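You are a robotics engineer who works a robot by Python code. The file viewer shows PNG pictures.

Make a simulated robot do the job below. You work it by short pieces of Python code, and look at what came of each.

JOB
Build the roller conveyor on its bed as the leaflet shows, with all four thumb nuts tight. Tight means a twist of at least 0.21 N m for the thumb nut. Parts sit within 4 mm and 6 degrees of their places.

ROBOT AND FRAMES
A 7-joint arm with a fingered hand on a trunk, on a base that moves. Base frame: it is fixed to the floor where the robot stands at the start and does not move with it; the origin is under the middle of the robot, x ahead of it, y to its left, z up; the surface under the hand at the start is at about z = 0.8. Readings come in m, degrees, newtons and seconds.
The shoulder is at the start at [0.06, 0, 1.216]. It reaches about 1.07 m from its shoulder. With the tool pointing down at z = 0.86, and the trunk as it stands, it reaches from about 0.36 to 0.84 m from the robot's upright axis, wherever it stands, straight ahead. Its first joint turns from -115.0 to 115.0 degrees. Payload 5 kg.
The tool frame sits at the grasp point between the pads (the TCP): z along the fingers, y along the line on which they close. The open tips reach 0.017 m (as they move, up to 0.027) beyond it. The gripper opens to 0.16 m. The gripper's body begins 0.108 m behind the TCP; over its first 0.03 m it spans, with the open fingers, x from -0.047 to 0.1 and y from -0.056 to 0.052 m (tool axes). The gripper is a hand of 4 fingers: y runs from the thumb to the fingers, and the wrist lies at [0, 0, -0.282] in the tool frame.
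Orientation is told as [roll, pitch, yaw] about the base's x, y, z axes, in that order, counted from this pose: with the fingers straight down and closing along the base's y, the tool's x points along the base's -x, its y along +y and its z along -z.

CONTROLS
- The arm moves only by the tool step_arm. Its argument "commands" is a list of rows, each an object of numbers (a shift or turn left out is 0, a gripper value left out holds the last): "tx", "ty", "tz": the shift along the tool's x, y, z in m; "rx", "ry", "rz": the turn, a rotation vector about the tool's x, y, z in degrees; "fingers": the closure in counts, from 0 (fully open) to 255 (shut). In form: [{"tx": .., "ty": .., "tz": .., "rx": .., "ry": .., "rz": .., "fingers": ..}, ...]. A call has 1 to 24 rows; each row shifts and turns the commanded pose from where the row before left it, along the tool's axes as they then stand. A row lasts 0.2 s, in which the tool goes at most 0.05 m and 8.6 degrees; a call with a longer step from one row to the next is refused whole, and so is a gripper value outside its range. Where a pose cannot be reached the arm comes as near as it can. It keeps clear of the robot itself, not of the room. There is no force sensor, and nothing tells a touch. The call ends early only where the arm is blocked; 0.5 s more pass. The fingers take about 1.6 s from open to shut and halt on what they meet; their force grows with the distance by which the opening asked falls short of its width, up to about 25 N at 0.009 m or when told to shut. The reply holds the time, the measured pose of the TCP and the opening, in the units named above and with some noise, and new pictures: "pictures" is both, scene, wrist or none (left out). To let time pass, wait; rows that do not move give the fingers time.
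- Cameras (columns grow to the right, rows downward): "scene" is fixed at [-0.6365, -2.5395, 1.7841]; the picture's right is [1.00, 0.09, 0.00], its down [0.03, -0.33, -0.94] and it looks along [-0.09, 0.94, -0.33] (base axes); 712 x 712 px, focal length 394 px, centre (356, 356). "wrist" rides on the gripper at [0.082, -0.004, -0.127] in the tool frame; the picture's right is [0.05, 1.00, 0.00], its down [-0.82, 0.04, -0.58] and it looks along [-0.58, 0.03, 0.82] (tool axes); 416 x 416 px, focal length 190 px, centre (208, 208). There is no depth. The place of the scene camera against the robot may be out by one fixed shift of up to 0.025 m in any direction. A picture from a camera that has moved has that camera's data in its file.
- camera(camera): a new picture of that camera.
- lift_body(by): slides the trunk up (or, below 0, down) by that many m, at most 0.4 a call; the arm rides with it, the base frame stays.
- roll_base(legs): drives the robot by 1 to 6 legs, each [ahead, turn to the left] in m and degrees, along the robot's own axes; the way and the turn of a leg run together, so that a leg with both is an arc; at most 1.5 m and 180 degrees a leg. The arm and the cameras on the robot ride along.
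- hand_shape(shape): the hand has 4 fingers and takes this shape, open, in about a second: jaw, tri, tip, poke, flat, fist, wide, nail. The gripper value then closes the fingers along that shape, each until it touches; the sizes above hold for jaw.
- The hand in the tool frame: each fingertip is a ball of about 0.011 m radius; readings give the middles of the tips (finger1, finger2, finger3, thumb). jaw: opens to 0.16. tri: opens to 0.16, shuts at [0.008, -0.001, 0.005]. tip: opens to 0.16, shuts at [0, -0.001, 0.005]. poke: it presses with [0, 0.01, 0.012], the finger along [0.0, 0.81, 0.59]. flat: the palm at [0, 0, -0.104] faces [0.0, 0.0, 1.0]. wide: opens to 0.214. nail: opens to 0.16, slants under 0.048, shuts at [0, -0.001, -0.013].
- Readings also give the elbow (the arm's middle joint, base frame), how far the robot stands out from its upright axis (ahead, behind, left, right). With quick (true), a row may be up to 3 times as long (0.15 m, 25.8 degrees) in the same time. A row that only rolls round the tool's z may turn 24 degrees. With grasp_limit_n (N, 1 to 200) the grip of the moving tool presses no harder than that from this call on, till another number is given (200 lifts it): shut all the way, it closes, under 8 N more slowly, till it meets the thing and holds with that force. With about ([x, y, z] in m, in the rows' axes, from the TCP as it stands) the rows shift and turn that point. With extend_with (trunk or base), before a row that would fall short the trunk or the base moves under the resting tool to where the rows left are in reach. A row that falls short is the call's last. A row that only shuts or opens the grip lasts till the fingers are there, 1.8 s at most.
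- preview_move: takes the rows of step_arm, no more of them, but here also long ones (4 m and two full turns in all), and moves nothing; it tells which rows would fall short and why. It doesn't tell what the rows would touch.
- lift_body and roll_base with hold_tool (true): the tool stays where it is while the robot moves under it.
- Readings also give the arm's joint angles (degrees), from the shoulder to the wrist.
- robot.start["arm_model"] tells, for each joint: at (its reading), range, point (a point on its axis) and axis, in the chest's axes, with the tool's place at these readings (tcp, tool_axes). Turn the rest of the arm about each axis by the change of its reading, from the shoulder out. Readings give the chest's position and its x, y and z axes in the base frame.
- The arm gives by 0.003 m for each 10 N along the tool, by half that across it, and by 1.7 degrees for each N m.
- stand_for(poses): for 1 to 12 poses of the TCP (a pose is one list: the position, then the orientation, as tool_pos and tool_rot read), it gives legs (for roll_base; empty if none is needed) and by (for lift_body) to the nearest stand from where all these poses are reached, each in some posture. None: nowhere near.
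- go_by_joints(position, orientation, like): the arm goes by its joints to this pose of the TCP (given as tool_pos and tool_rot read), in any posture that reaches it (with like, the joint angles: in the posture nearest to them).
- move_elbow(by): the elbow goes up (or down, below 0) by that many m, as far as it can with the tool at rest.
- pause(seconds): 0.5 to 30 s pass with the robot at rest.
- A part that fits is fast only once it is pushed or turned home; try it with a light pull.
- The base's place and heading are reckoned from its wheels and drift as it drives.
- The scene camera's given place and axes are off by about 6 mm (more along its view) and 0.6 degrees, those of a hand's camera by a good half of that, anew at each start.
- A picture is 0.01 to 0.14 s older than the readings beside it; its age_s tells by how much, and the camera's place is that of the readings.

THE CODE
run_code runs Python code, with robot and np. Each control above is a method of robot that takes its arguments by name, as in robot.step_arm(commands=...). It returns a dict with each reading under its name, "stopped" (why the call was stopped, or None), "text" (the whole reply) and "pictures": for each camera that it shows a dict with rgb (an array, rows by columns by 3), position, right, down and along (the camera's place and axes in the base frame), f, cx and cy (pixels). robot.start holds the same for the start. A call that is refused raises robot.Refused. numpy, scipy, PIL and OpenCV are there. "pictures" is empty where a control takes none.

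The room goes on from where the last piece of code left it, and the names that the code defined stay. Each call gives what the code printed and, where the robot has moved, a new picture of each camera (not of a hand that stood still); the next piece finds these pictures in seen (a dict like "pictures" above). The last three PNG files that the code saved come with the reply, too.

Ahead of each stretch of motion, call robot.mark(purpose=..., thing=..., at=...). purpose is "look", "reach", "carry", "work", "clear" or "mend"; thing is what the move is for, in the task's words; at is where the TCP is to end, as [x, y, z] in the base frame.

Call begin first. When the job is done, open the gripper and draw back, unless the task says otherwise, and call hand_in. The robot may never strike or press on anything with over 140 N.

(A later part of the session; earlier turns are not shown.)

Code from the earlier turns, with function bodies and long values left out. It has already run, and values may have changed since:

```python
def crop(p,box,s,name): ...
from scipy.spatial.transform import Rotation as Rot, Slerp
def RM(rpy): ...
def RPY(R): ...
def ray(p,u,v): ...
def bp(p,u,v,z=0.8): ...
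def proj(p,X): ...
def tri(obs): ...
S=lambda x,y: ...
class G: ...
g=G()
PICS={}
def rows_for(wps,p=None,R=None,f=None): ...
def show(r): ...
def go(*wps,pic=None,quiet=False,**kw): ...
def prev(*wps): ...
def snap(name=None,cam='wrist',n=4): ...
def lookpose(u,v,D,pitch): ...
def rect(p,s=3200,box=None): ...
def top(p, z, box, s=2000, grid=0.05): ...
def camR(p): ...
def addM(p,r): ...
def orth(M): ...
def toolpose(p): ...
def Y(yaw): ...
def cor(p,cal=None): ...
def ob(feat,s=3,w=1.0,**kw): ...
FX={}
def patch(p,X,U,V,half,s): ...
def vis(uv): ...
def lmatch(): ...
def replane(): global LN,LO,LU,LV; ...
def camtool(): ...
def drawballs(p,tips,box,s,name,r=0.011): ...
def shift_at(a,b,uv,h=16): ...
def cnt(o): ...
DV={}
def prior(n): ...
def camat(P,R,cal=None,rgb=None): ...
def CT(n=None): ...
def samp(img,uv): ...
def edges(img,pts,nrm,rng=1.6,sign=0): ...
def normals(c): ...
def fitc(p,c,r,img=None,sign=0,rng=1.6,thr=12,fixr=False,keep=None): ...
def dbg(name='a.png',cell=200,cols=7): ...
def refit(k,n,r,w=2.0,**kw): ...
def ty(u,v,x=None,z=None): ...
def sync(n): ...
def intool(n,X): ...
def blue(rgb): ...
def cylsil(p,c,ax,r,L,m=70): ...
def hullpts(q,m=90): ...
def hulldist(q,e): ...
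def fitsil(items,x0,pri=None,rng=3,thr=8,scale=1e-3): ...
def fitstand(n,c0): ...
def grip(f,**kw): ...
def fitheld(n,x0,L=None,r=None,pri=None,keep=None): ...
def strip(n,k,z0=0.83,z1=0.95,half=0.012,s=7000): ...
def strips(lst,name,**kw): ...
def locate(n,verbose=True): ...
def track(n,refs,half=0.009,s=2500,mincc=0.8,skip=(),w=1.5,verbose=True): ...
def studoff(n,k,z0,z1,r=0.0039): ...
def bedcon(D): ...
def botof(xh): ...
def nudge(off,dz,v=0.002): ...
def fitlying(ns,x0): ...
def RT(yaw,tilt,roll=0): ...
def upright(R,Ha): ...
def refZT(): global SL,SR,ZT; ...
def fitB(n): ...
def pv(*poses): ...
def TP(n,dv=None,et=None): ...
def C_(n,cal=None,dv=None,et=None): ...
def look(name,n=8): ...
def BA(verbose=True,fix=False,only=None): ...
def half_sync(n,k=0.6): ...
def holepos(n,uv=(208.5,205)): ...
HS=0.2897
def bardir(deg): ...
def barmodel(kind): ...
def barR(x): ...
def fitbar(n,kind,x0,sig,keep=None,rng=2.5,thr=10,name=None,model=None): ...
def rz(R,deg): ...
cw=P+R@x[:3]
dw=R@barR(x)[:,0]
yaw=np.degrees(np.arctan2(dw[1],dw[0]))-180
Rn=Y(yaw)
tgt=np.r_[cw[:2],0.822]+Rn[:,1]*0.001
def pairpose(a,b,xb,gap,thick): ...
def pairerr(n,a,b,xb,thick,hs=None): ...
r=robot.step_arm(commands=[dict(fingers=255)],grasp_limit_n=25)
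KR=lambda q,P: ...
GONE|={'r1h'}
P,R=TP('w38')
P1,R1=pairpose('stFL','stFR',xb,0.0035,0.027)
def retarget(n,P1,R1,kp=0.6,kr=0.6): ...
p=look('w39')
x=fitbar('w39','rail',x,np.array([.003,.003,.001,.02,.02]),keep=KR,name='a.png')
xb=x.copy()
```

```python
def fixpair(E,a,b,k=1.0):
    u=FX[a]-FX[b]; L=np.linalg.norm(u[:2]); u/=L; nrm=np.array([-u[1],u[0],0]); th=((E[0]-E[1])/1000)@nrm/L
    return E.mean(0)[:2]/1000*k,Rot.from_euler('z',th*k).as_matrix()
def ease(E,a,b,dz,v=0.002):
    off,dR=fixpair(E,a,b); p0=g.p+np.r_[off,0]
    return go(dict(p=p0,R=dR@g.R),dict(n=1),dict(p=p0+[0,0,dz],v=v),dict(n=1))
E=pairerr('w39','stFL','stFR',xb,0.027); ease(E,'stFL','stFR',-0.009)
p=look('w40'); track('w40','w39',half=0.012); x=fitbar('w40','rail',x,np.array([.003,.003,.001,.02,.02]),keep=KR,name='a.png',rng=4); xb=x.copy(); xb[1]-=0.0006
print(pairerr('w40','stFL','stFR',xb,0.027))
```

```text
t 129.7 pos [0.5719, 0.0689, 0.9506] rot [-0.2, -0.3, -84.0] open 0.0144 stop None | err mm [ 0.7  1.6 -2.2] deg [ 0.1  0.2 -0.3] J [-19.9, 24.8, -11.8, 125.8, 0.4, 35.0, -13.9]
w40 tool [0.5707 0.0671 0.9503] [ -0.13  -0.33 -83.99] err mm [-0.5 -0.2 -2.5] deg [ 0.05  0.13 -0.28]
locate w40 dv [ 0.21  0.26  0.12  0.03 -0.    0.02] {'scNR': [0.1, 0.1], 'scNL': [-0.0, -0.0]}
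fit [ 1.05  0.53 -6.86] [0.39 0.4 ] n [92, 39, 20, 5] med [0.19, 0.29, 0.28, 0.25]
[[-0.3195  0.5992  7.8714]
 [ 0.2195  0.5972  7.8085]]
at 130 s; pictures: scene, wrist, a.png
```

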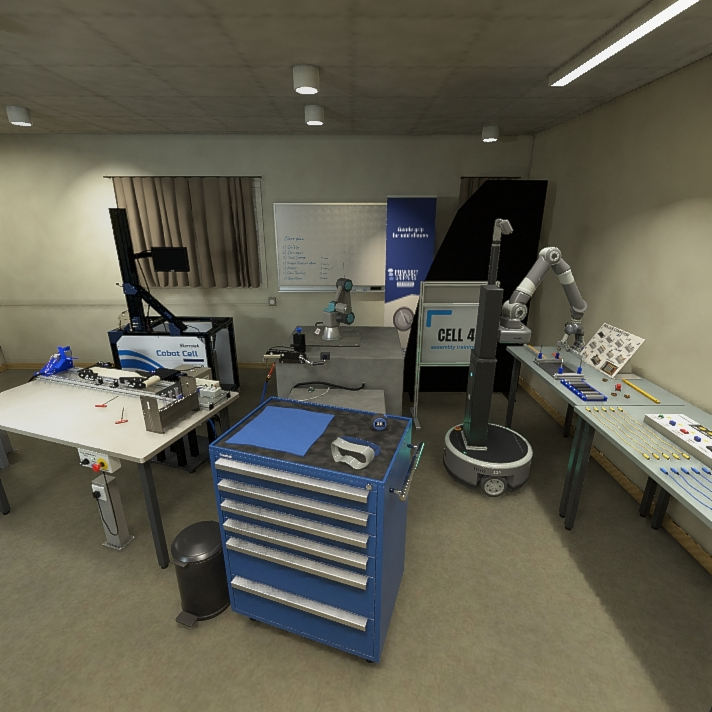

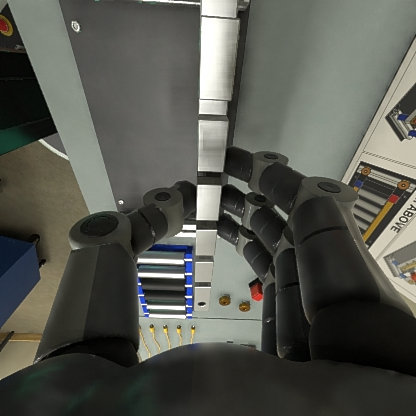

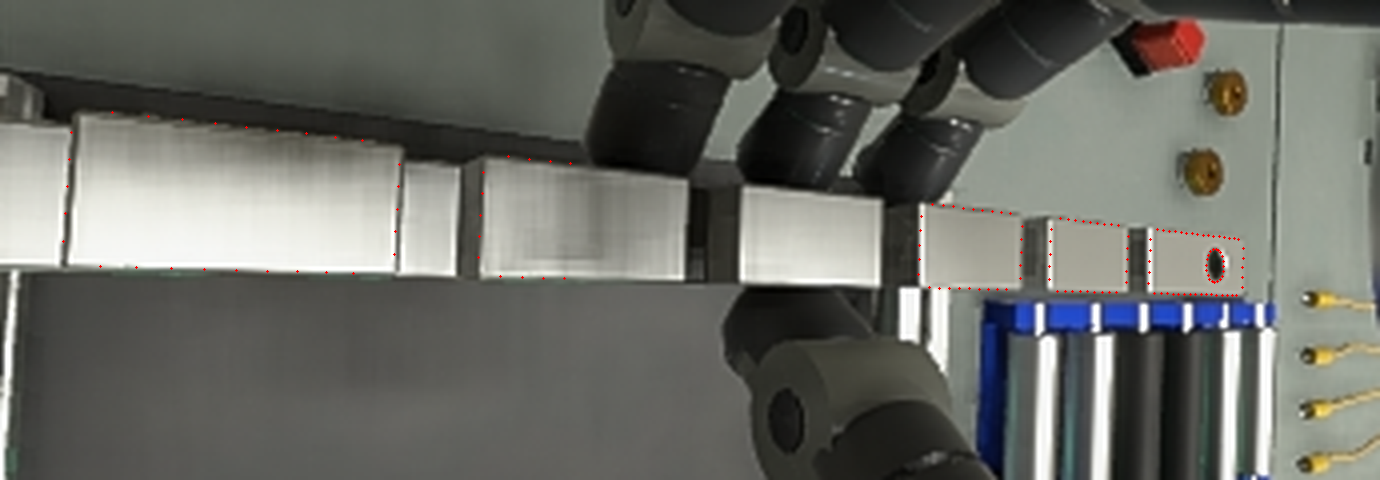

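```python
p0=g.p+[0,0.0003,0]
go(dict(p=np.r_[p0[:2],0.935],v=0.005),dict(p=np.r_[p0[:2],0.905],v=0.007),dict(p=np.r_[p0[:2],0.8975],v=0.003),dict(n=1))
p=look('w41'); track('w41','w40',half=0.012); x=fitbar('w41','rail',x,np.array([.003,.003,.001,.02,.02]),keep=KR,name='a.png',rng=4)
print(pairerr('w41','stFL','stFR',x,0.027))
```

```text
t 132.6 pos [0.5709, 0.0686, 0.896] rot [0.0, -0.3, -83.9] open 0.0132 stop None | err mm [-0.3  1.  -1.5] deg [ 0.1  0.  -0.2] J [-17.5, 32.2, -9.0, 125.8, 5.0, 26.3, -13.6]
w41 tool [0.5701 0.0671 0.8957] [  0.04  -0.28 -83.93] err mm [-1.1 -0.5 -1.8] deg [ 0.11 -0.03 -0.23]
no features
fit [ 1.04 -0.03 -6.46] [0.4  0.11] n [86, 39, 15, 3] med [0.2, 0.25, 0.1, 0.15]
[[ 0.4784  0.9376 63.7422]
 [ 0.8547  0.9186 62.2842]]
at 133 s; pictures: scene, wrist, a.png
```

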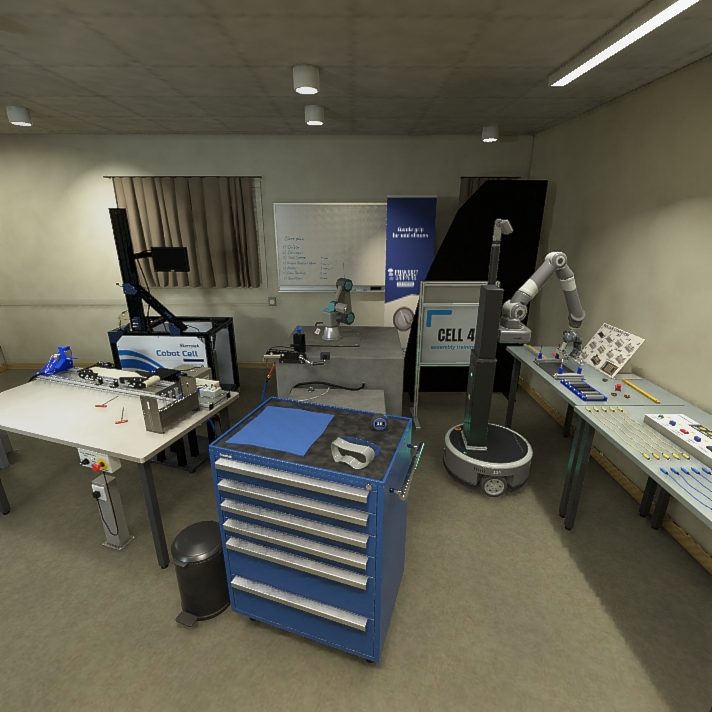

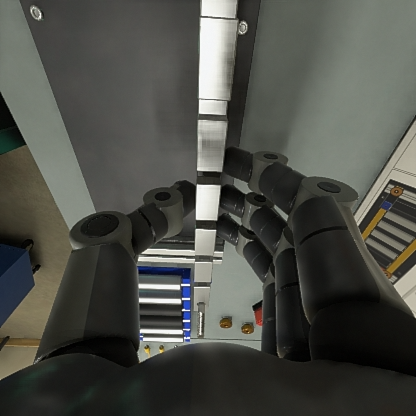

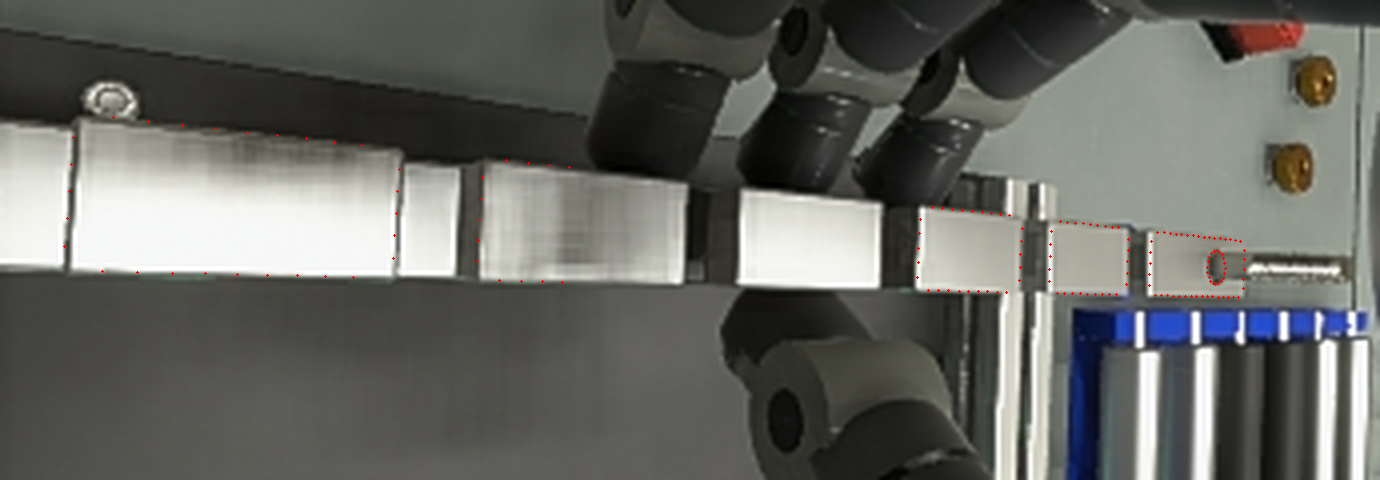

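```python
robot.mark(purpose='clear',thing='side rail',at=[g.p[0],g.p[1],0.98])
grip(cnt(0.045))
c2=FX['r2h']+bardir(5.7)*HS/2; R=RT(-84.3,0,-3); tgt=np.r_[c2[:2],0.8318]+Y(-84.3)[:,1]*0.001
go(dict(p=g.p+[0,0,0.02],v=0.01),dict(p=g.p+[0,0.01,0.085],v=0.033),quiet=True)
robot.mark(purpose='reach',thing='side rail',at=tgt.tolist())
go(dict(p=[0.49,0.33,0.985],R=R),dict(p=tgt+[0,-0.005,0.11],v=0.04),dict(p=tgt+[0,0,0.04],v=0.025),dict(p=tgt+[0,0,0.016],v=0.008),dict(n=1))
p=look('w42'); crop(p,(0,0,416,416),3,'b.png')
def barprior(n,c,deg,z):
    P,R=TP(n); d=intool(n,np.r_[c[:2],z]); dd=R.T@bardir(deg); return [*d,np.arctan2(dd[1],dd[0]),-dd[2]]
x0=barprior('w42',c2,5.7,0.827); print(x0)
x=fitbar('w42','rail',x0,np.array([.003,.003,.001,.02,.005]),name='a.png'); print(TP('w42')[0]+TP('w42')[1]@x[:3])
```

```text
t 134.0 pos [0.5699, 0.0678, 0.8955] rot [-0.1, -0.3, -84.0] open 0.0439 stop None | err mm [-1.3  0.2 -2. ] deg [ 0.1  0.1 -0.3] J [-17.5, 32.2, -9.0, 125.8, 5.0, 26.3, -13.6]
[[0.0296, 0.0331, 0.0053], [0.0007, 0.034, 0.0056], [-0.0291, 0.0326, 0.0055], [0.0006, -0.0349, 0.0034]]
t 139.0 pos [0.4618, 0.4095, 0.8486] rot [2.7, -0.3, -84.3] open 0.0445 stop None | err mm [-0.6  0.2  0.8] deg [-0.3  0.3 -0. ] J [-59.6, 44.6, -6.6, 109.7, -1.3, 28.2, 36.7]
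w42 tool [0.4611 0.4086 0.8484] [  2.75  -0.29 -84.24] err mm [-1.3 -0.6  0.6] deg [-0.32  0.22  0.06]
[np.float64(0.0005989055672400345), np.float64(-0.000681959119532694), np.float64(0.02137569736059634), np.float64(0.001349352953048881), np.float64(0.005046041611125457)]
fit [ 1.   -1.82 22.62] [-0.08  0.05] n [122, 54, 20, 5] med [0.19, 0.32, 0.31, 0.1]
[0.4603 0.4095 0.8257]
at 139 s; pictures: scene, wrist, b.png, a.png
```

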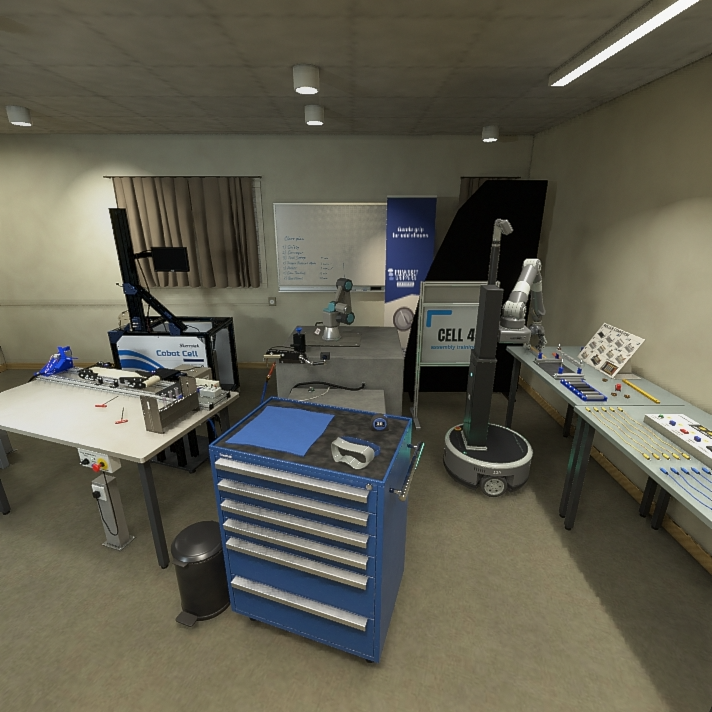

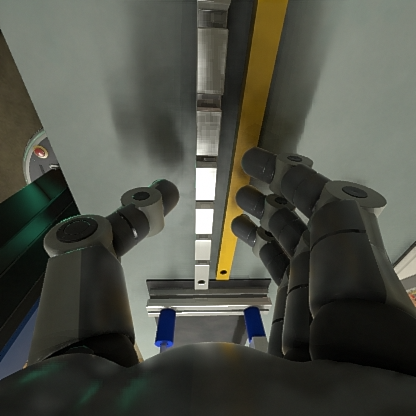

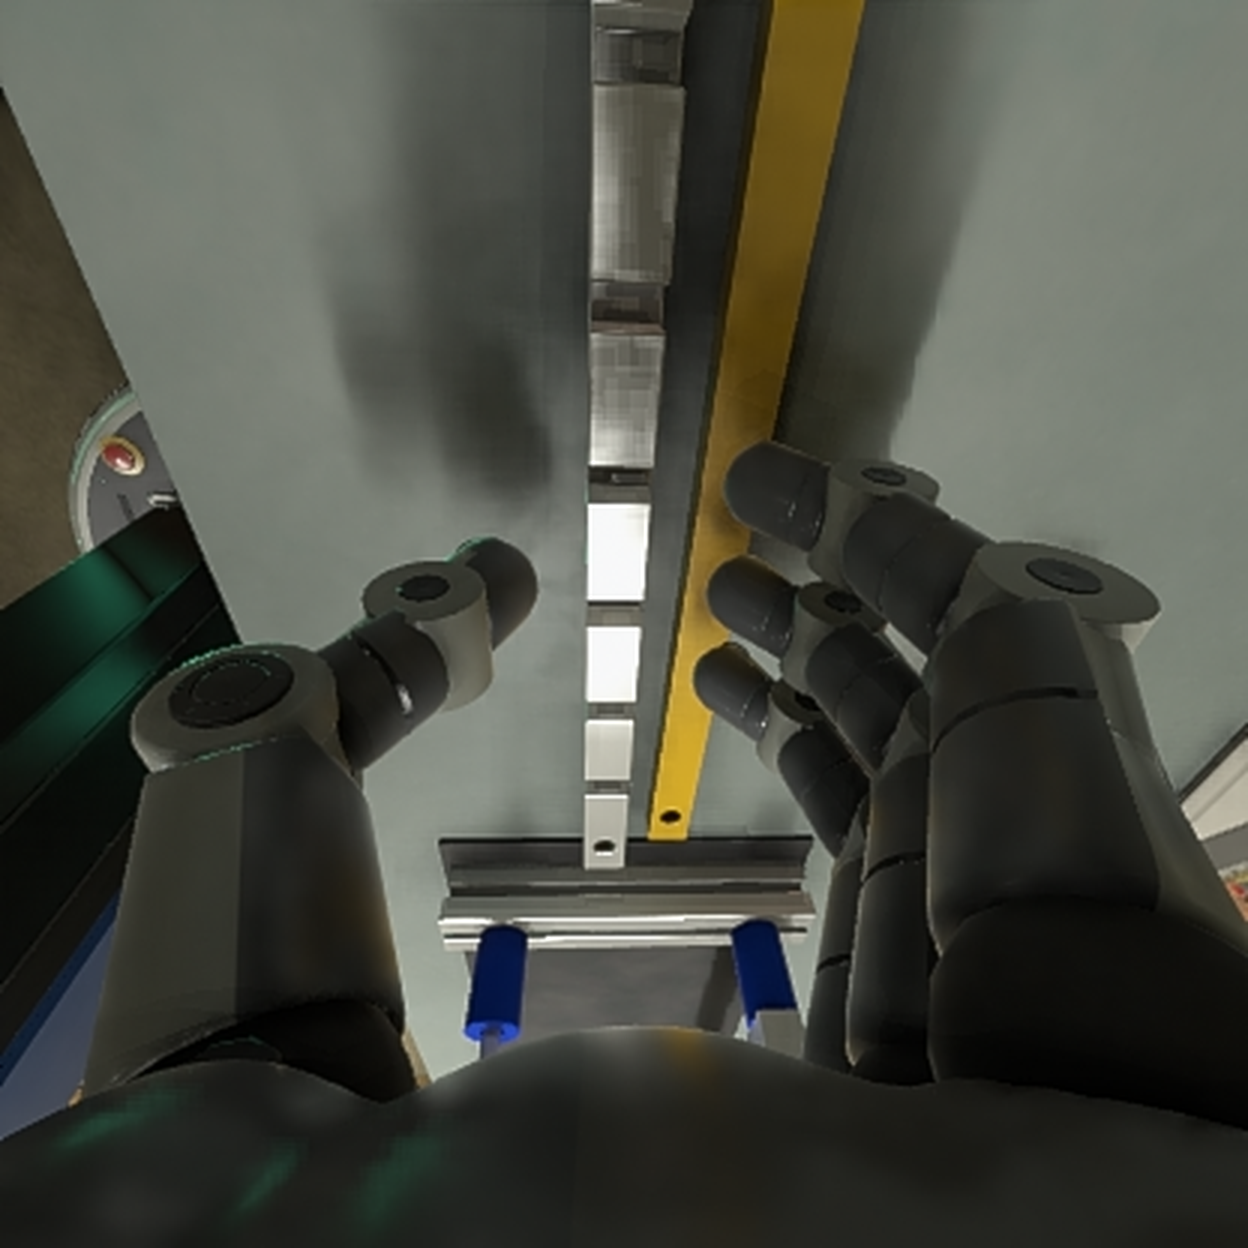

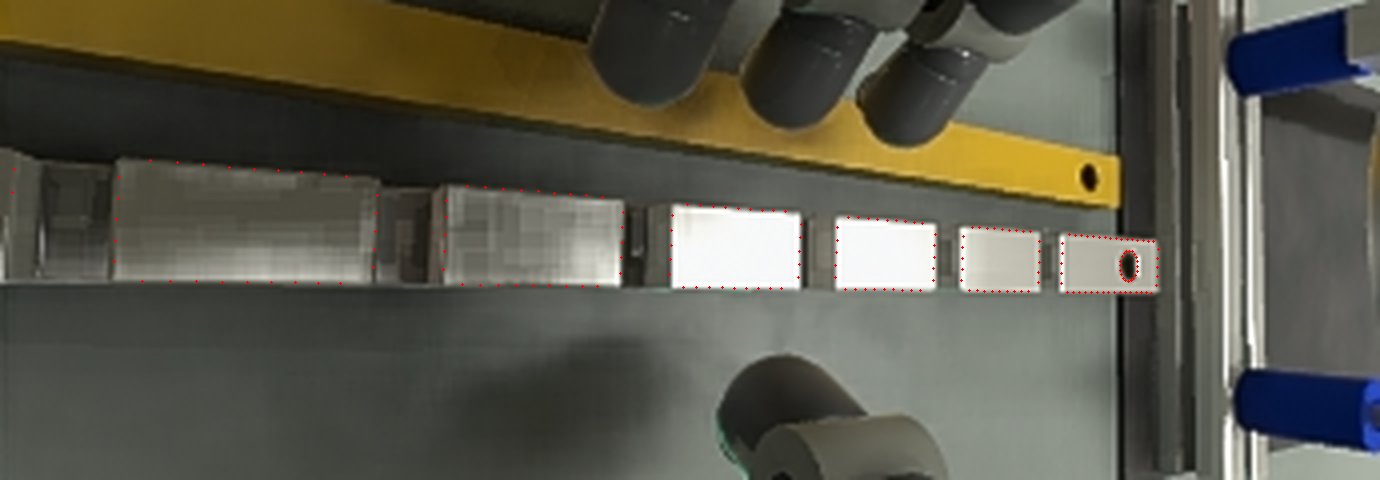

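```python
half_sync('w42',0.8); P,R=TP('w42'); cw=P+R@x[:3]
tgt=np.r_[cw[:2],P[2]-0.018]+Y(-84.3)[:,1]*0.0005
go(dict(p=tgt,f=cnt(0.034),v=0.0045),dict(n=1))
p=look('w43'); x=fitbar('w43','rail',[0.0005,-0.0005,0.0045,0,0],np.array([.003,.003,.002,.02,.005]),keep=KR)
assert 0.002<x[2]<0.0062
grip(255,grasp_limit_n=7)
p=look('w44'); x=fitbar('w44','rail',x,np.array([.003,.003,.002,.02,.005]),keep=KR,name='a.png')
```

```text
t 140.4 pos [0.4637, 0.4113, 0.8309] rot [3.3, -0.1, -84.3] open 0.0328 stop None | err mm [2.9 1.8 0.5] deg [-0.1 -0.3  0. ] J [-59.8, 46.9, -6.6, 109.3, -0.5, 25.5, 37.7]
w43 tool [0.4626 0.4097 0.8304] [  3.34  -0.1  -84.3 ] err mm [ 1.8  0.2 -0. ] deg [-0.06 -0.35  0.  ]
fit [ 0.47 -1.2   4.37] [-0.14 -0.03] n [91, 34, 20, 5] med [0.2, 0.27, 0.3, 0.09]
t 141.8 pos [0.4646, 0.4104, 0.8306] rot [3.4, -0.1, -84.3] open 0.0181 stop None | err mm [3.8 0.9 0.2] deg [-0.1 -0.4  0. ] J [-59.8, 46.9, -6.7, 109.2, -0.5, 25.5, 37.7]
[[0.0295, 0.0168, 0.0057], [0.0002, 0.0171, 0.0047], [-0.0301, 0.0178, 0.0054], [-0.0003, -0.0209, 0.0032]]
w44 tool [0.463  0.4097 0.8305] [  3.38  -0.14 -84.29] err mm [2.2 0.2 0.1] deg [-0.1  -0.39  0.01]
fit [ 0.19 -0.78  4.36] [-0.5   0.11] n [94, 36, 20, 5] med [0.22, 0.24, 0.31, 0.19]
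at 142 s; pictures: scene, wrist, a.png
```

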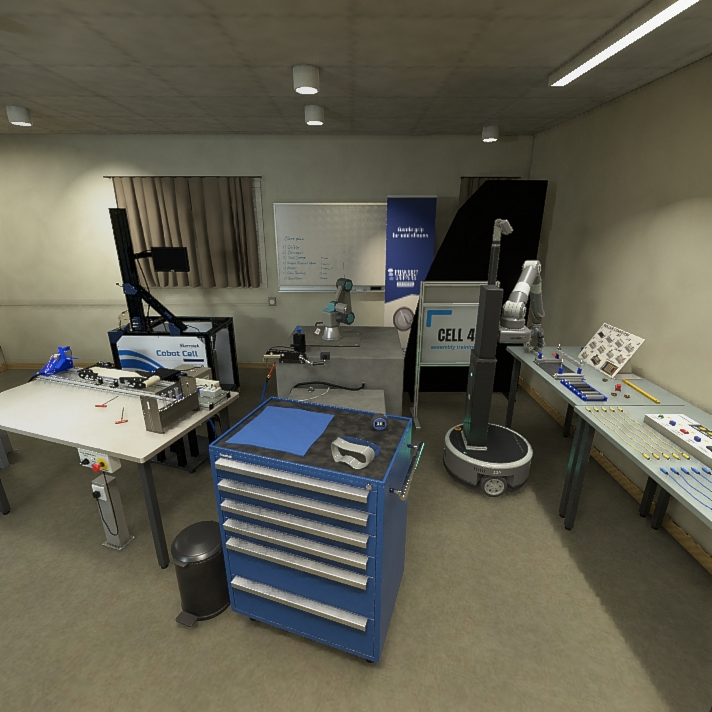

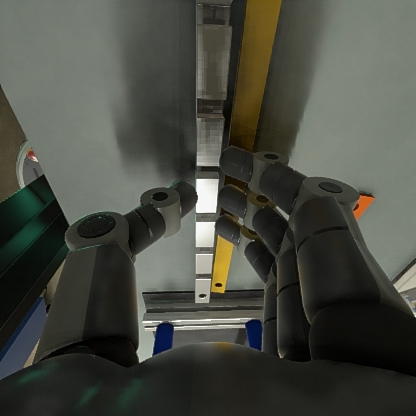

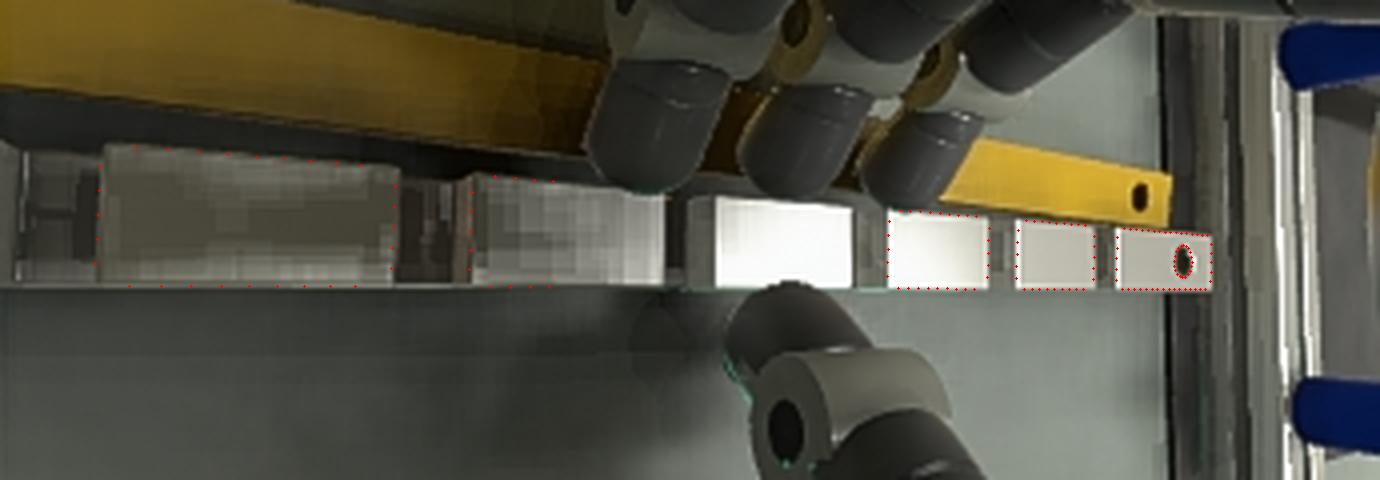

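```python
GONE|={'r2h'}
robot.mark(purpose='work',thing='side rail',at=(g.p-Y(-84.3)[:,1]*0.02).tolist())
go(dict(p=g.p-Y(-84.3)[:,1]*0.020,v=0.004),dict(n=1))
p=look('w45'); x=fitbar('w45','rail',x,np.array([.003,.003,.002,.02,.005]),keep=KR,name='a.png',rng=4); crop(p,(0,0,416,416),2.5,'b.png')
```

```text
t 143.2 pos [0.443, 0.4079, 0.828] rot [3.2, -0.1, -84.3] open 0.0177 stop None | err mm [ 2.1  0.4 -2.4] deg [-0.1 -0.2  0. ] J [-61.5, 46.1, -6.5, 111.8, 0.4, 23.8, 39.4]
w45 tool [0.4416 0.4067 0.8286] [  3.12  -0.12 -84.26] err mm [ 0.7 -0.8 -1.8] deg [-0.11 -0.14  0.04]
fit [-0.4   0.28  3.04] [-0.67  0.02] n [87, 36, 20, 5] med [0.14, 0.3, 0.37, 0.27]
at 143 s; pictures: scene, wrist, a.png, b.png
```

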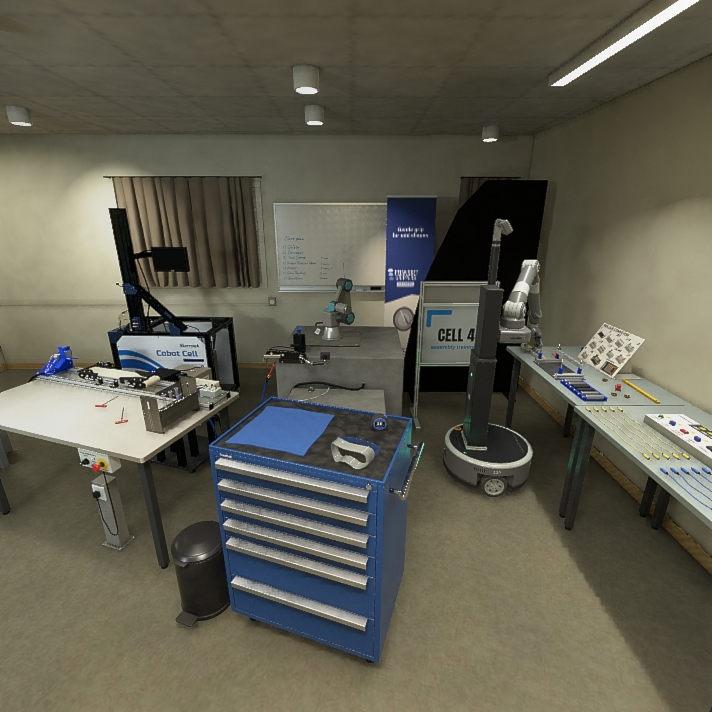

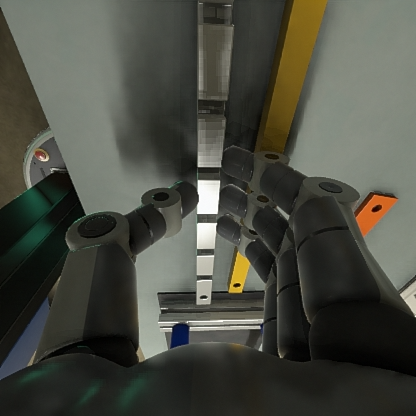

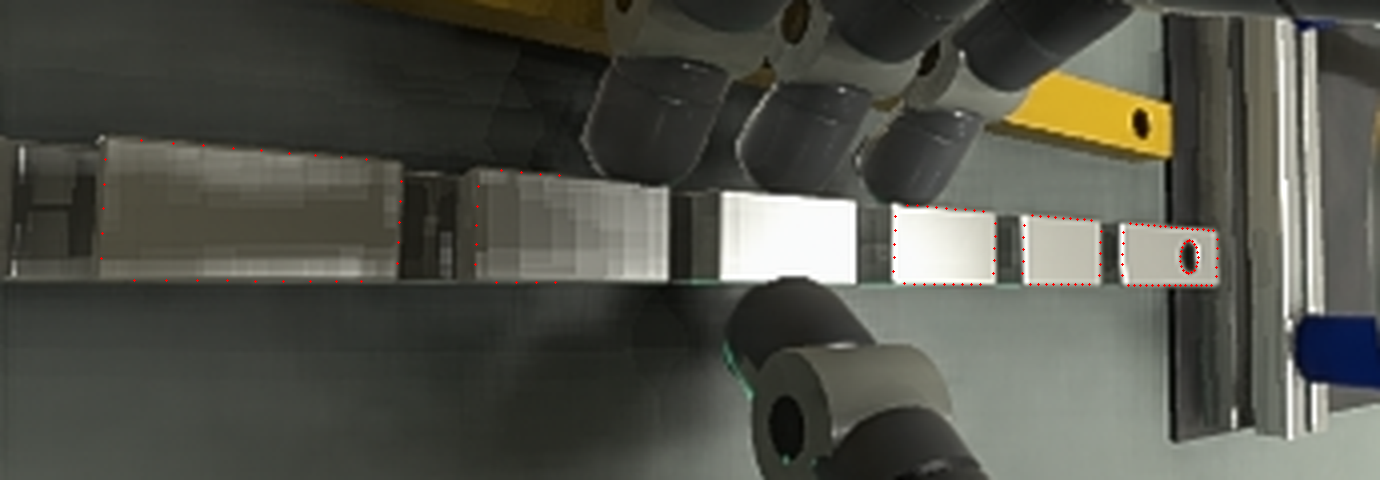

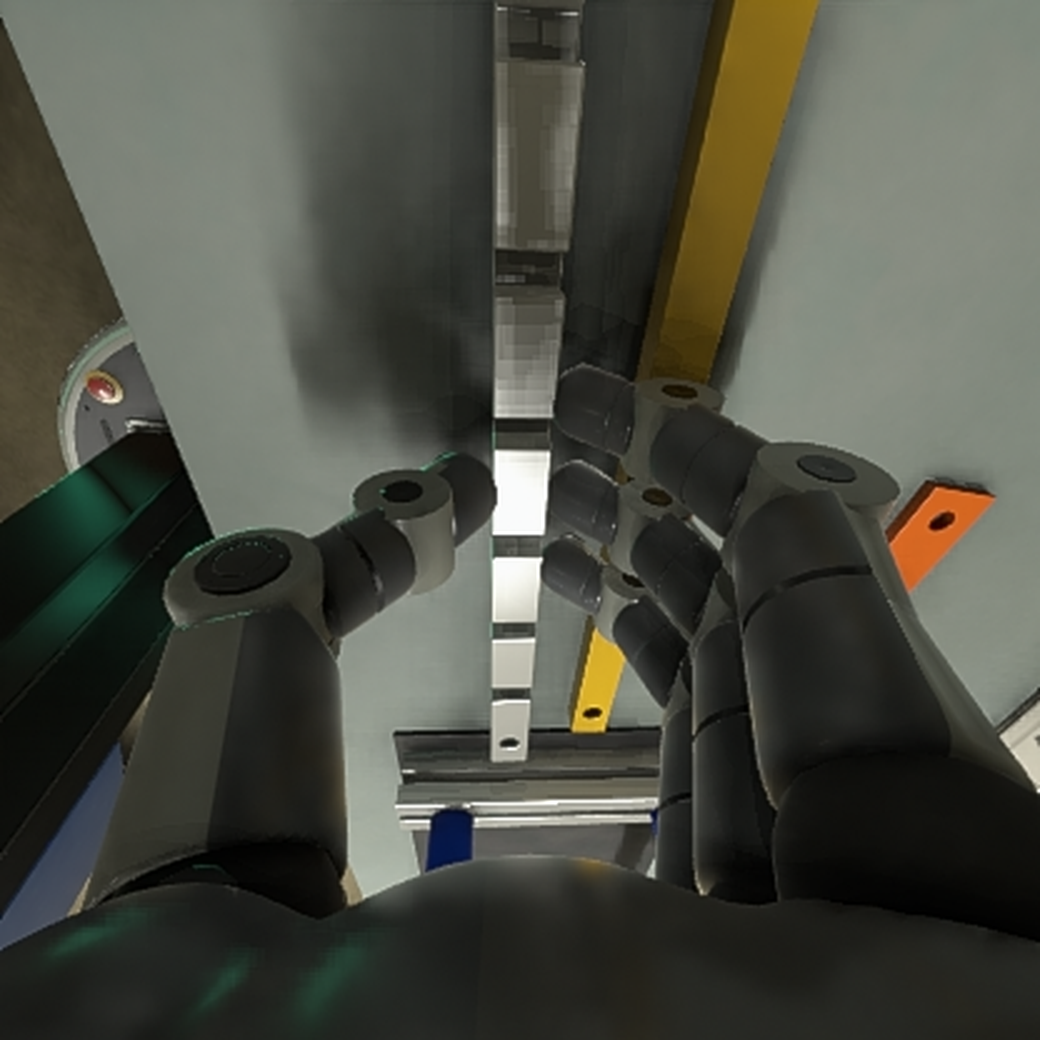

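```python
P,R=TP('w45'); cw=P+R@x[:3]; dw=R@barR(x)[:,0]; yaw=np.degrees(np.arctan2(dw[1],dw[0]))-180; print(cw,yaw)
half_sync('w45',0.7); Rn=Y(yaw); tgt=np.r_[cw[:2],0.8205]+Rn[:,1]*0.0003
robot.mark(purpose='reach',thing='side rail',at=tgt.tolist())
grip(cnt(0.031))
go(dict(p=tgt,R=Rn,v=0.003),dict(n=1))
p=look('w46'); x=fitbar('w46','rail',[0,0,-0.0055,0,0],np.array([.003,.003,.002,.02,.005]),keep=KR,rng=3)
assert abs(x[1])<0.003 and x[2]<-0.003
grip(255,grasp_limit_n=7)
p=look('w47'); x=fitbar('w47','rail',x,np.array([.003,.003,.002,.02,.005]),keep=KR,rng=3)
xb=x.copy(); P1,R1=pairpose('stNL','stNR',xb,0.02,0.027); print(P1,RPY(R1))
robot.mark(purpose='carry',thing='side rail',at=[P1[0],P1[1],0.896])
r=robot.step_arm(commands=[dict(fingers=255)],grasp_limit_n=25)
prev(dict(p=np.r_[g.p[:2],0.98]),dict(p=P1,R=R1),dict(p=P1-[0,0,0.085]))
go(dict(p=g.p+[0,0,0.03],v=0.01),dict(p=np.r_[g.p[:2],0.975],v=0.035),dict(p=[0.445,0.36,0.995],v=0.035),dict(p=P1+[0,0.02,0.008],R=R1,v=0.04),dict(p=P1,v=0.007),dict(n=2))
p=look('w48'); crop(p,(0,0,416,416),3,'b.png')
x=fitbar('w48','rail',xb,np.array([.003,.003,.001,.02,.02]),keep=KR,name='a.png',rng=4)
```

```text
[0.442  0.4064 0.8256] -83.59369094301368
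t 144.4 pos [0.4411, 0.4074, 0.827] rot [2.8, -0.2, -84.4] open 0.0294 stop None | err mm [-0.3  0.4 -2.1] deg [-0.2  0.2 -0.1] J [-61.4, 46.2, -6.4, 111.9, 0.4, 23.7, 39.3]
[[0.0294, 0.0255, 0.0067], [0.0008, 0.0265, 0.0055], [-0.0297, 0.0258, 0.0057], [-0.0007, -0.0267, 0.0036]]
t 145.6 pos [0.4438, 0.4079, 0.82] rot [0.0, -0.3, -83.4] open 0.0306 stop None | err mm [ 1.5  1.5 -0.5] deg [-0.3 -0.   0.2] J [-57.9, 47.9, -3.8, 109.5, 0.0, 26.6, 35.7]
w46 tool [0.4417 0.4067 0.8193] [  0.02  -0.33 -83.37] err mm [-0.6  0.3 -1.2] deg [-0.33 -0.06  0.22]
fit [ 0.11  1.5  -6.9 ] [0.46 0.06] n [92, 34, 20, 5] med [0.15, 0.32, 0.26, 0.07]
t 146.9 pos [0.4441, 0.4079, 0.8198] rot [0.0, -0.2, -83.4] open 0.0151 stop None | err mm [ 1.8  1.5 -0.7] deg [-0.2 -0.   0.2] J [-57.9, 47.9, -3.8, 109.5, 0.1, 26.5, 35.7]
[[0.0309, 0.0168, 0.0059], [-0.0001, 0.0188, 0.0057], [-0.0297, 0.0184, 0.0057], [0.0006, -0.0198, 0.0041]]
w47 tool [0.442  0.4067 0.8191] [  0.03  -0.26 -83.42] err mm [-0.3  0.3 -1.4] deg [-0.25 -0.06  0.18]
fit [ 0.13 -0.27 -7.26] [0.12 0.15] n [93, 37, 20, 5] med [0.18, 0.32, 0.28, 0.09]
[0.4494 0.0568 0.9781] [  0.      -0.1542 -84.1331]
every row is in reach
fingertips at the last pose, as now bent (base frame): [[0.464, 0.09, 0.885], [0.467, 0.06, 0.886], [0.47, 0.03, 0.886], [0.431, 0.056, 0.889]]
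t 152.3 pos [0.4504, 0.0594, 0.9772] rot [-0.2, -0.3, -84.2] open 0.014 stop None | err mm [ 1.   2.6 -0.9] deg [-0.2  0.2 -0.1] J [-27.3, 8.8, -16.3, 145.3, -3.3, 30.7, -6.5]
w48 tool [0.4494 0.0578 0.9775] [ -0.23  -0.43 -84.13] err mm [-0.   1.  -0.6] deg [-0.3  0.2  0. ]
fit [ 0.29  0.45 -6.91] [-0.4  -0.46] n [92, 37, 20, 5] med [0.23, 0.26, 0.26, 0.12]
at 152 s; pictures: scene, wrist, b.png, a.png
```

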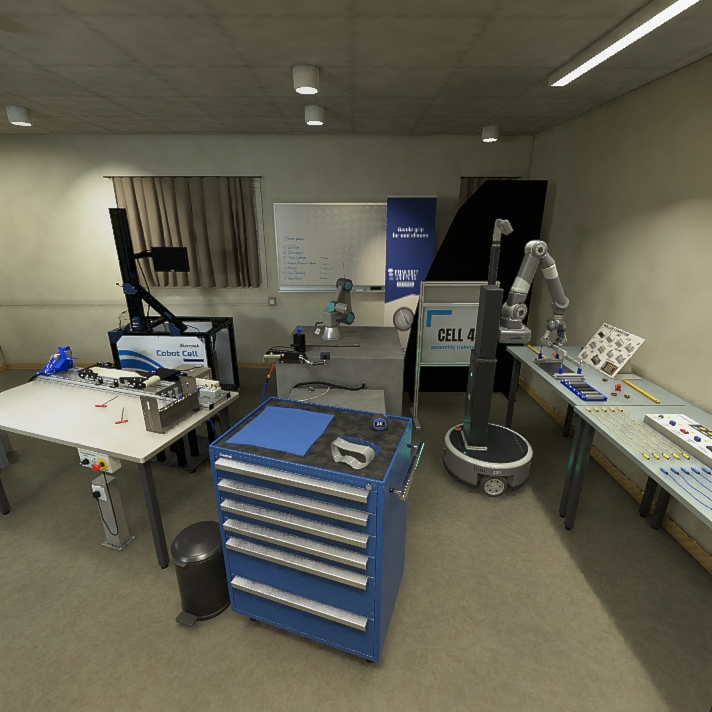

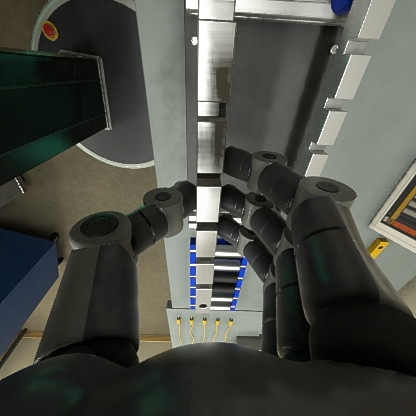

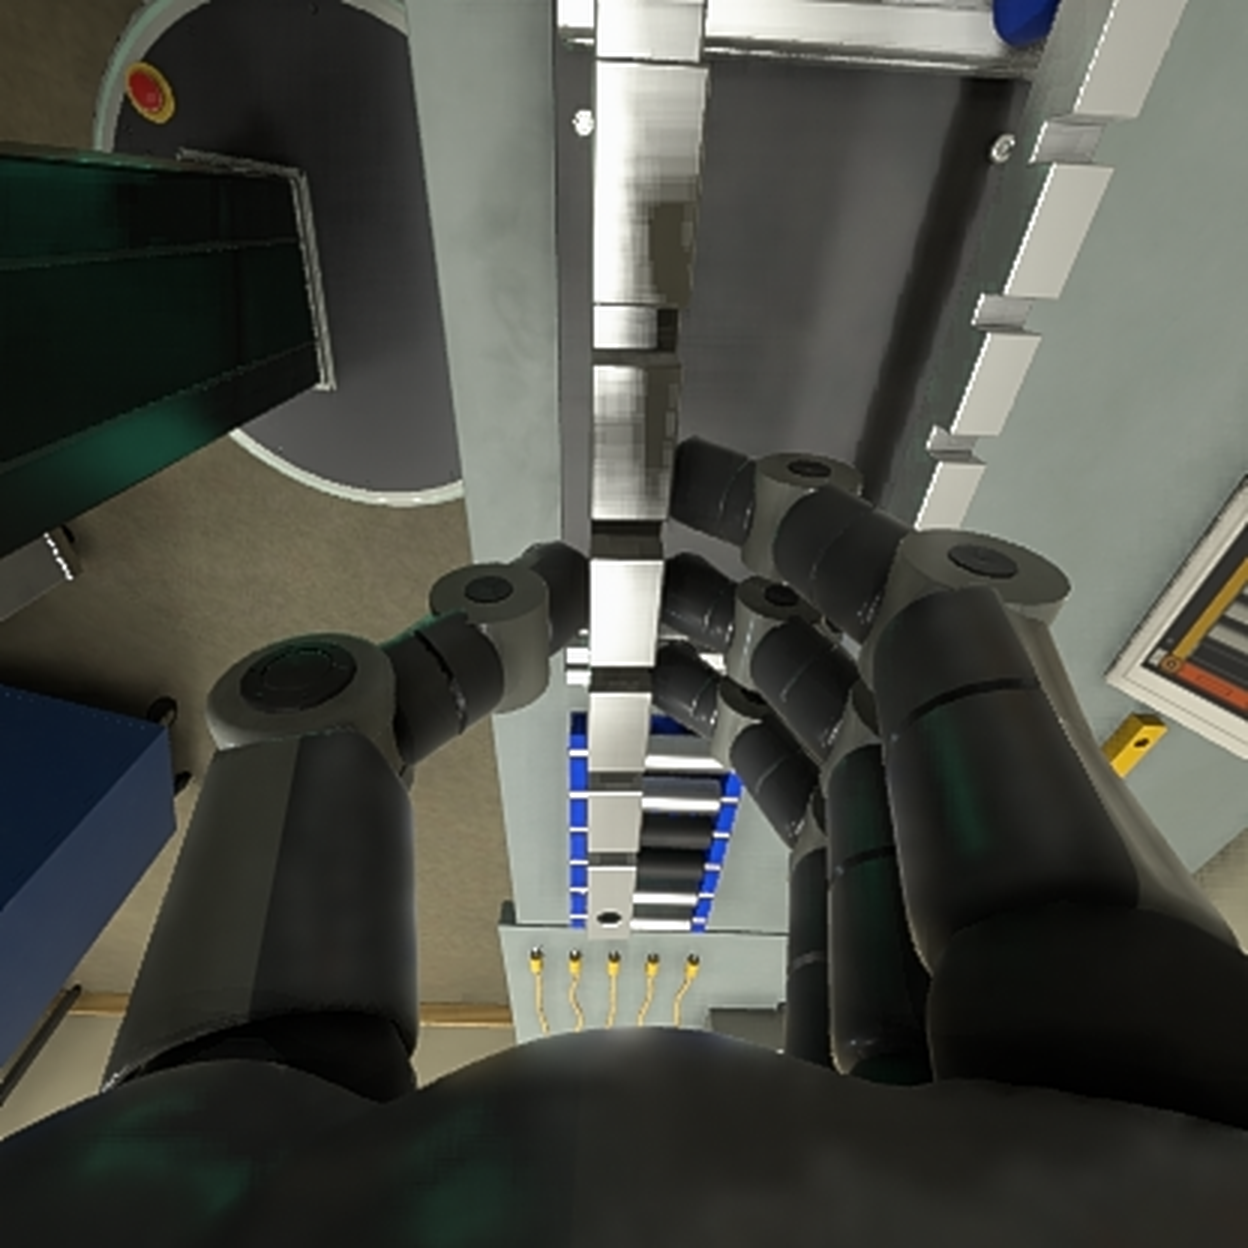

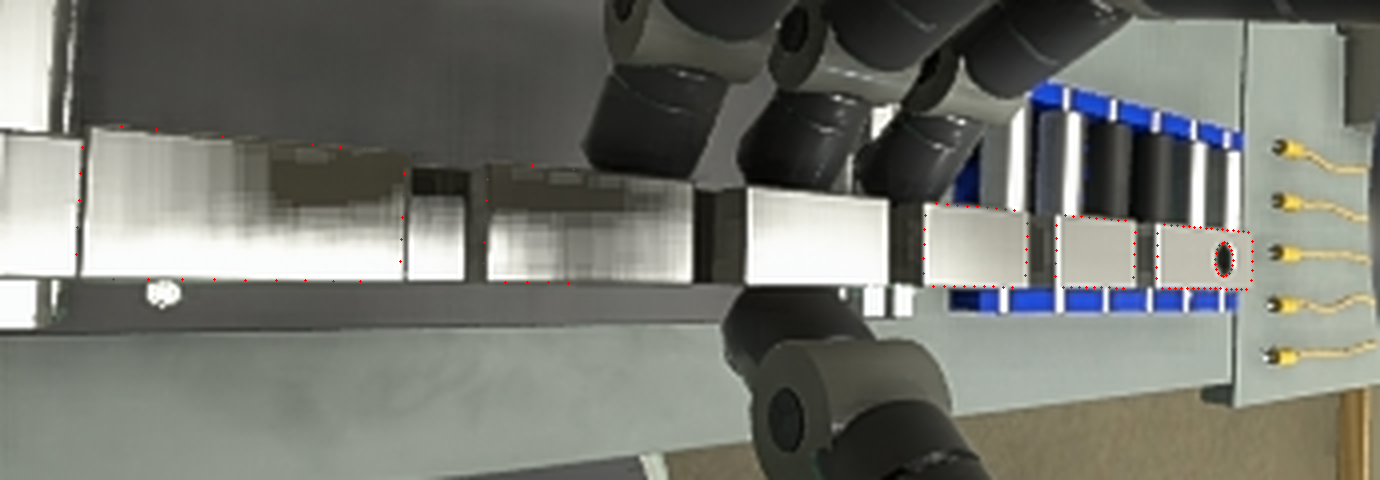

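```python
def yel(rgb):
    a=rgb.astype(np.float32); return np.clip((a[...,0]+a[...,1])/2-a[...,2]-25,0,None)
def blob(n,uv,h=(3.5,5),f=yel):
    im=f(PICS[n]['rgb']); c=np.array(uv)/3
    for i in range(5):
        U,V=np.meshgrid(np.arange(416)+.5,np.arange(416)+.5); w=im*np.exp(-((U-c[0])/h[0])**4-((V-c[1])/h[1])**4); c=np.array([(w*U).sum(),(w*V).sum()])/w.sum()
    return tuple(c*3)
PL={'w38':[(424,951),(502,954),(582,956)],'w48':[(536,961),(614,964),(693,967)],'w31':[(446,991),(513,994),(581,996)],'w2':[(455,919),(522,922),(590,925)]}
for n,l in PL.items():
    for i,uv in enumerate(l): ob('pl%d'%i,**{n:blob(n,uv)})
for k,uv in dict(scNL=(583,122),scFL=(1002,150),y2a=(1142,742)).items(): ob(k,w48=uv)
BA(verbose=['pl','st']); print(DV['w48'])
xb=x.copy(); xb[1]-=0.0006; print(pairerr('w48','stNL','stNR',xb,0.027))
P1,R1=pairpose('stNL','stNR',xb,0.004,0.027); retarget('w48',P1,R1)
go(dict(p=P1,R=R1,v=0.005),dict(n=2))
p=look('w49'); track('w49','w48',half=0.012); x=fitbar('w49','rail',x,np.array([.003,.003,.001,.02,.02]),keep=KR,name='a.png'); xb=x.copy(); xb[1]-=0.0006
print(pairerr('w49','stNL','stNR',xb,0.027))
```

```text
cal [ 1.44 -1.31  2.85] [-0.29 -0.4  -0.09] rms 0.76 cam [ 0.081  -0.0029 -0.1241] ET {1: [-0.87, -0.67, -0.0]}
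stNR [ 0.4636 -0.0872  0.938 ] [0.3 0.3 0.4]
stFR [ 0.5852 -0.0751  0.9378] [0.3 0.3 0.4]
stNL [0.4346 0.2012 0.9384] [0.3 0.3 0.4]
stFL [0.5562 0.2133 0.9382] [0.2 0.3 0.4]
pl0 [ 0.4421 -0.5429  0.8154] [1.2 8.5 3.7]
pl1 [ 0.5262 -0.5343  0.8152] [0.7 8.  3.5]
pl2 [ 0.6127 -0.5287  0.814 ] [1.2 7.5 3.3]
[ 0.0005  0.0002  0.0004 -0.0772 -0.0593 -0.0192]
[[  0.4459  -0.8387 -16.9038]
 [ -1.9551  -1.3107 -22.2331]]
t 153.6 pos [0.4516, 0.0574, 0.9617] rot [-0.2, 0.5, -84.8] open 0.014 stop None | err mm [ 2.3  0.6 -0.6] deg [ 0.   0.2 -0.1] J [-24.8, 11.5, -15.0, 145.7, 1.8, 27.4, -10.2]
w49 tool [0.4503 0.0561 0.9617] [ -0.23   0.52 -84.71] err mm [ 1.1 -0.6 -0.6] deg [ 0.04  0.24 -0.04]
locate w49 dv [-0.55  0.05  1.34 -0.01 -0.01  0.03] {'scNL': [-0.1, 0.1], 'scFL': [0.1, -0.2], 'y2a': [-0.2, 0.2], 'pl0': [-0.0, 0.1], 'pl1': [0.1, -0.1], 'pl2': [-0.0, 0.1]}
fit [-0.25  0.54 -6.83] [-0.32 -0.36] n [85, 37, 20, 5] med [0.2, 0.33, 0.25, 0.07]
[[-0.8039  1.0941 -4.8406]
 [-0.3297  0.9622 -4.4747]]
at 154 s; pictures: scene, wrist, a.png
```

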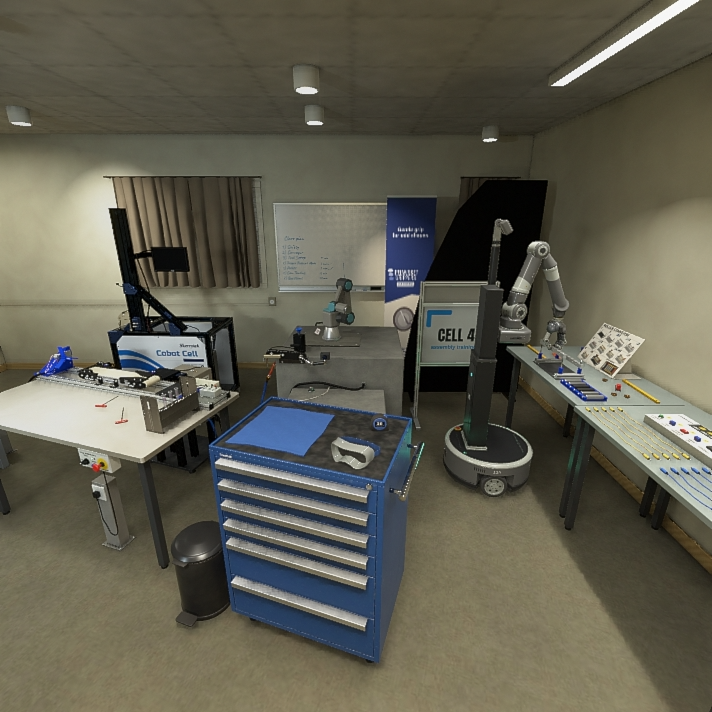

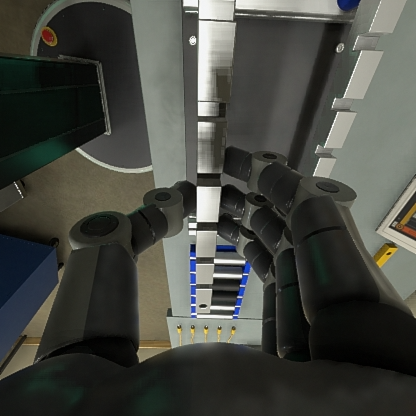

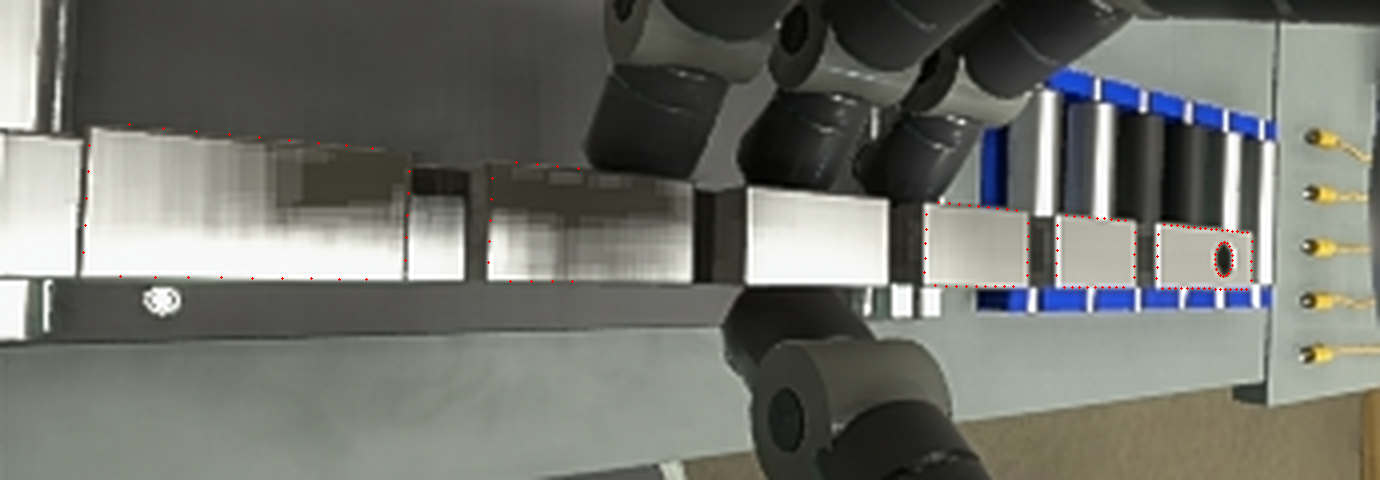

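```python
xb[0]=0.0001; E=pairerr('w49','stNL','stNR',xb,0.027); ease(E,'stNL','stNR',-0.011)
p=look('w50'); track('w50','w49',half=0.012); x=fitbar('w50','rail',x,np.array([.003,.003,.001,.02,.02]),keep=KR,name='a.png',rng=4); xb=x.copy(); xb[1]-=0.0006
print(pairerr('w50','stNL','stNR',xb,0.027))
```

```text
t 155.5 pos [0.4492, 0.0578, 0.9501] rot [-0.2, 0.5, -84.7] open 0.014 stop None | err mm [ 0.5  0.4 -1.2] deg [ 0.   0.2 -0.1] J [-23.9, 13.5, -13.9, 146.0, 4.3, 24.5, -11.0]
w50 tool [0.4488 0.0569 0.9498] [ -0.15   0.5  -84.68] err mm [ 0.  -0.6 -1.4] deg [ 0.03  0.15 -0.11]
locate w50 dv [ 0.03  0.21  0.44 -0.03 -0.02  0.05] {'scNL': [-0.0, 0.0], 'scFL': [0.0, -0.2], 'y2a': [-0.3, 0.2], 'pl0': [0.1, 0.0], 'pl1': [0.1, -0.0], 'pl2': [0.0, 0.1]}
fit [ 0.1   0.4  -6.08] [-0.5  -1.08] n [92, 35, 17, 5] med [0.2, 0.2, 0.41, 0.31]
[[ 0.822   0.2763 10.5417]
 [ 0.2131  0.0199  7.068 ]]
at 156 s; pictures: scene, wrist, a.png
```

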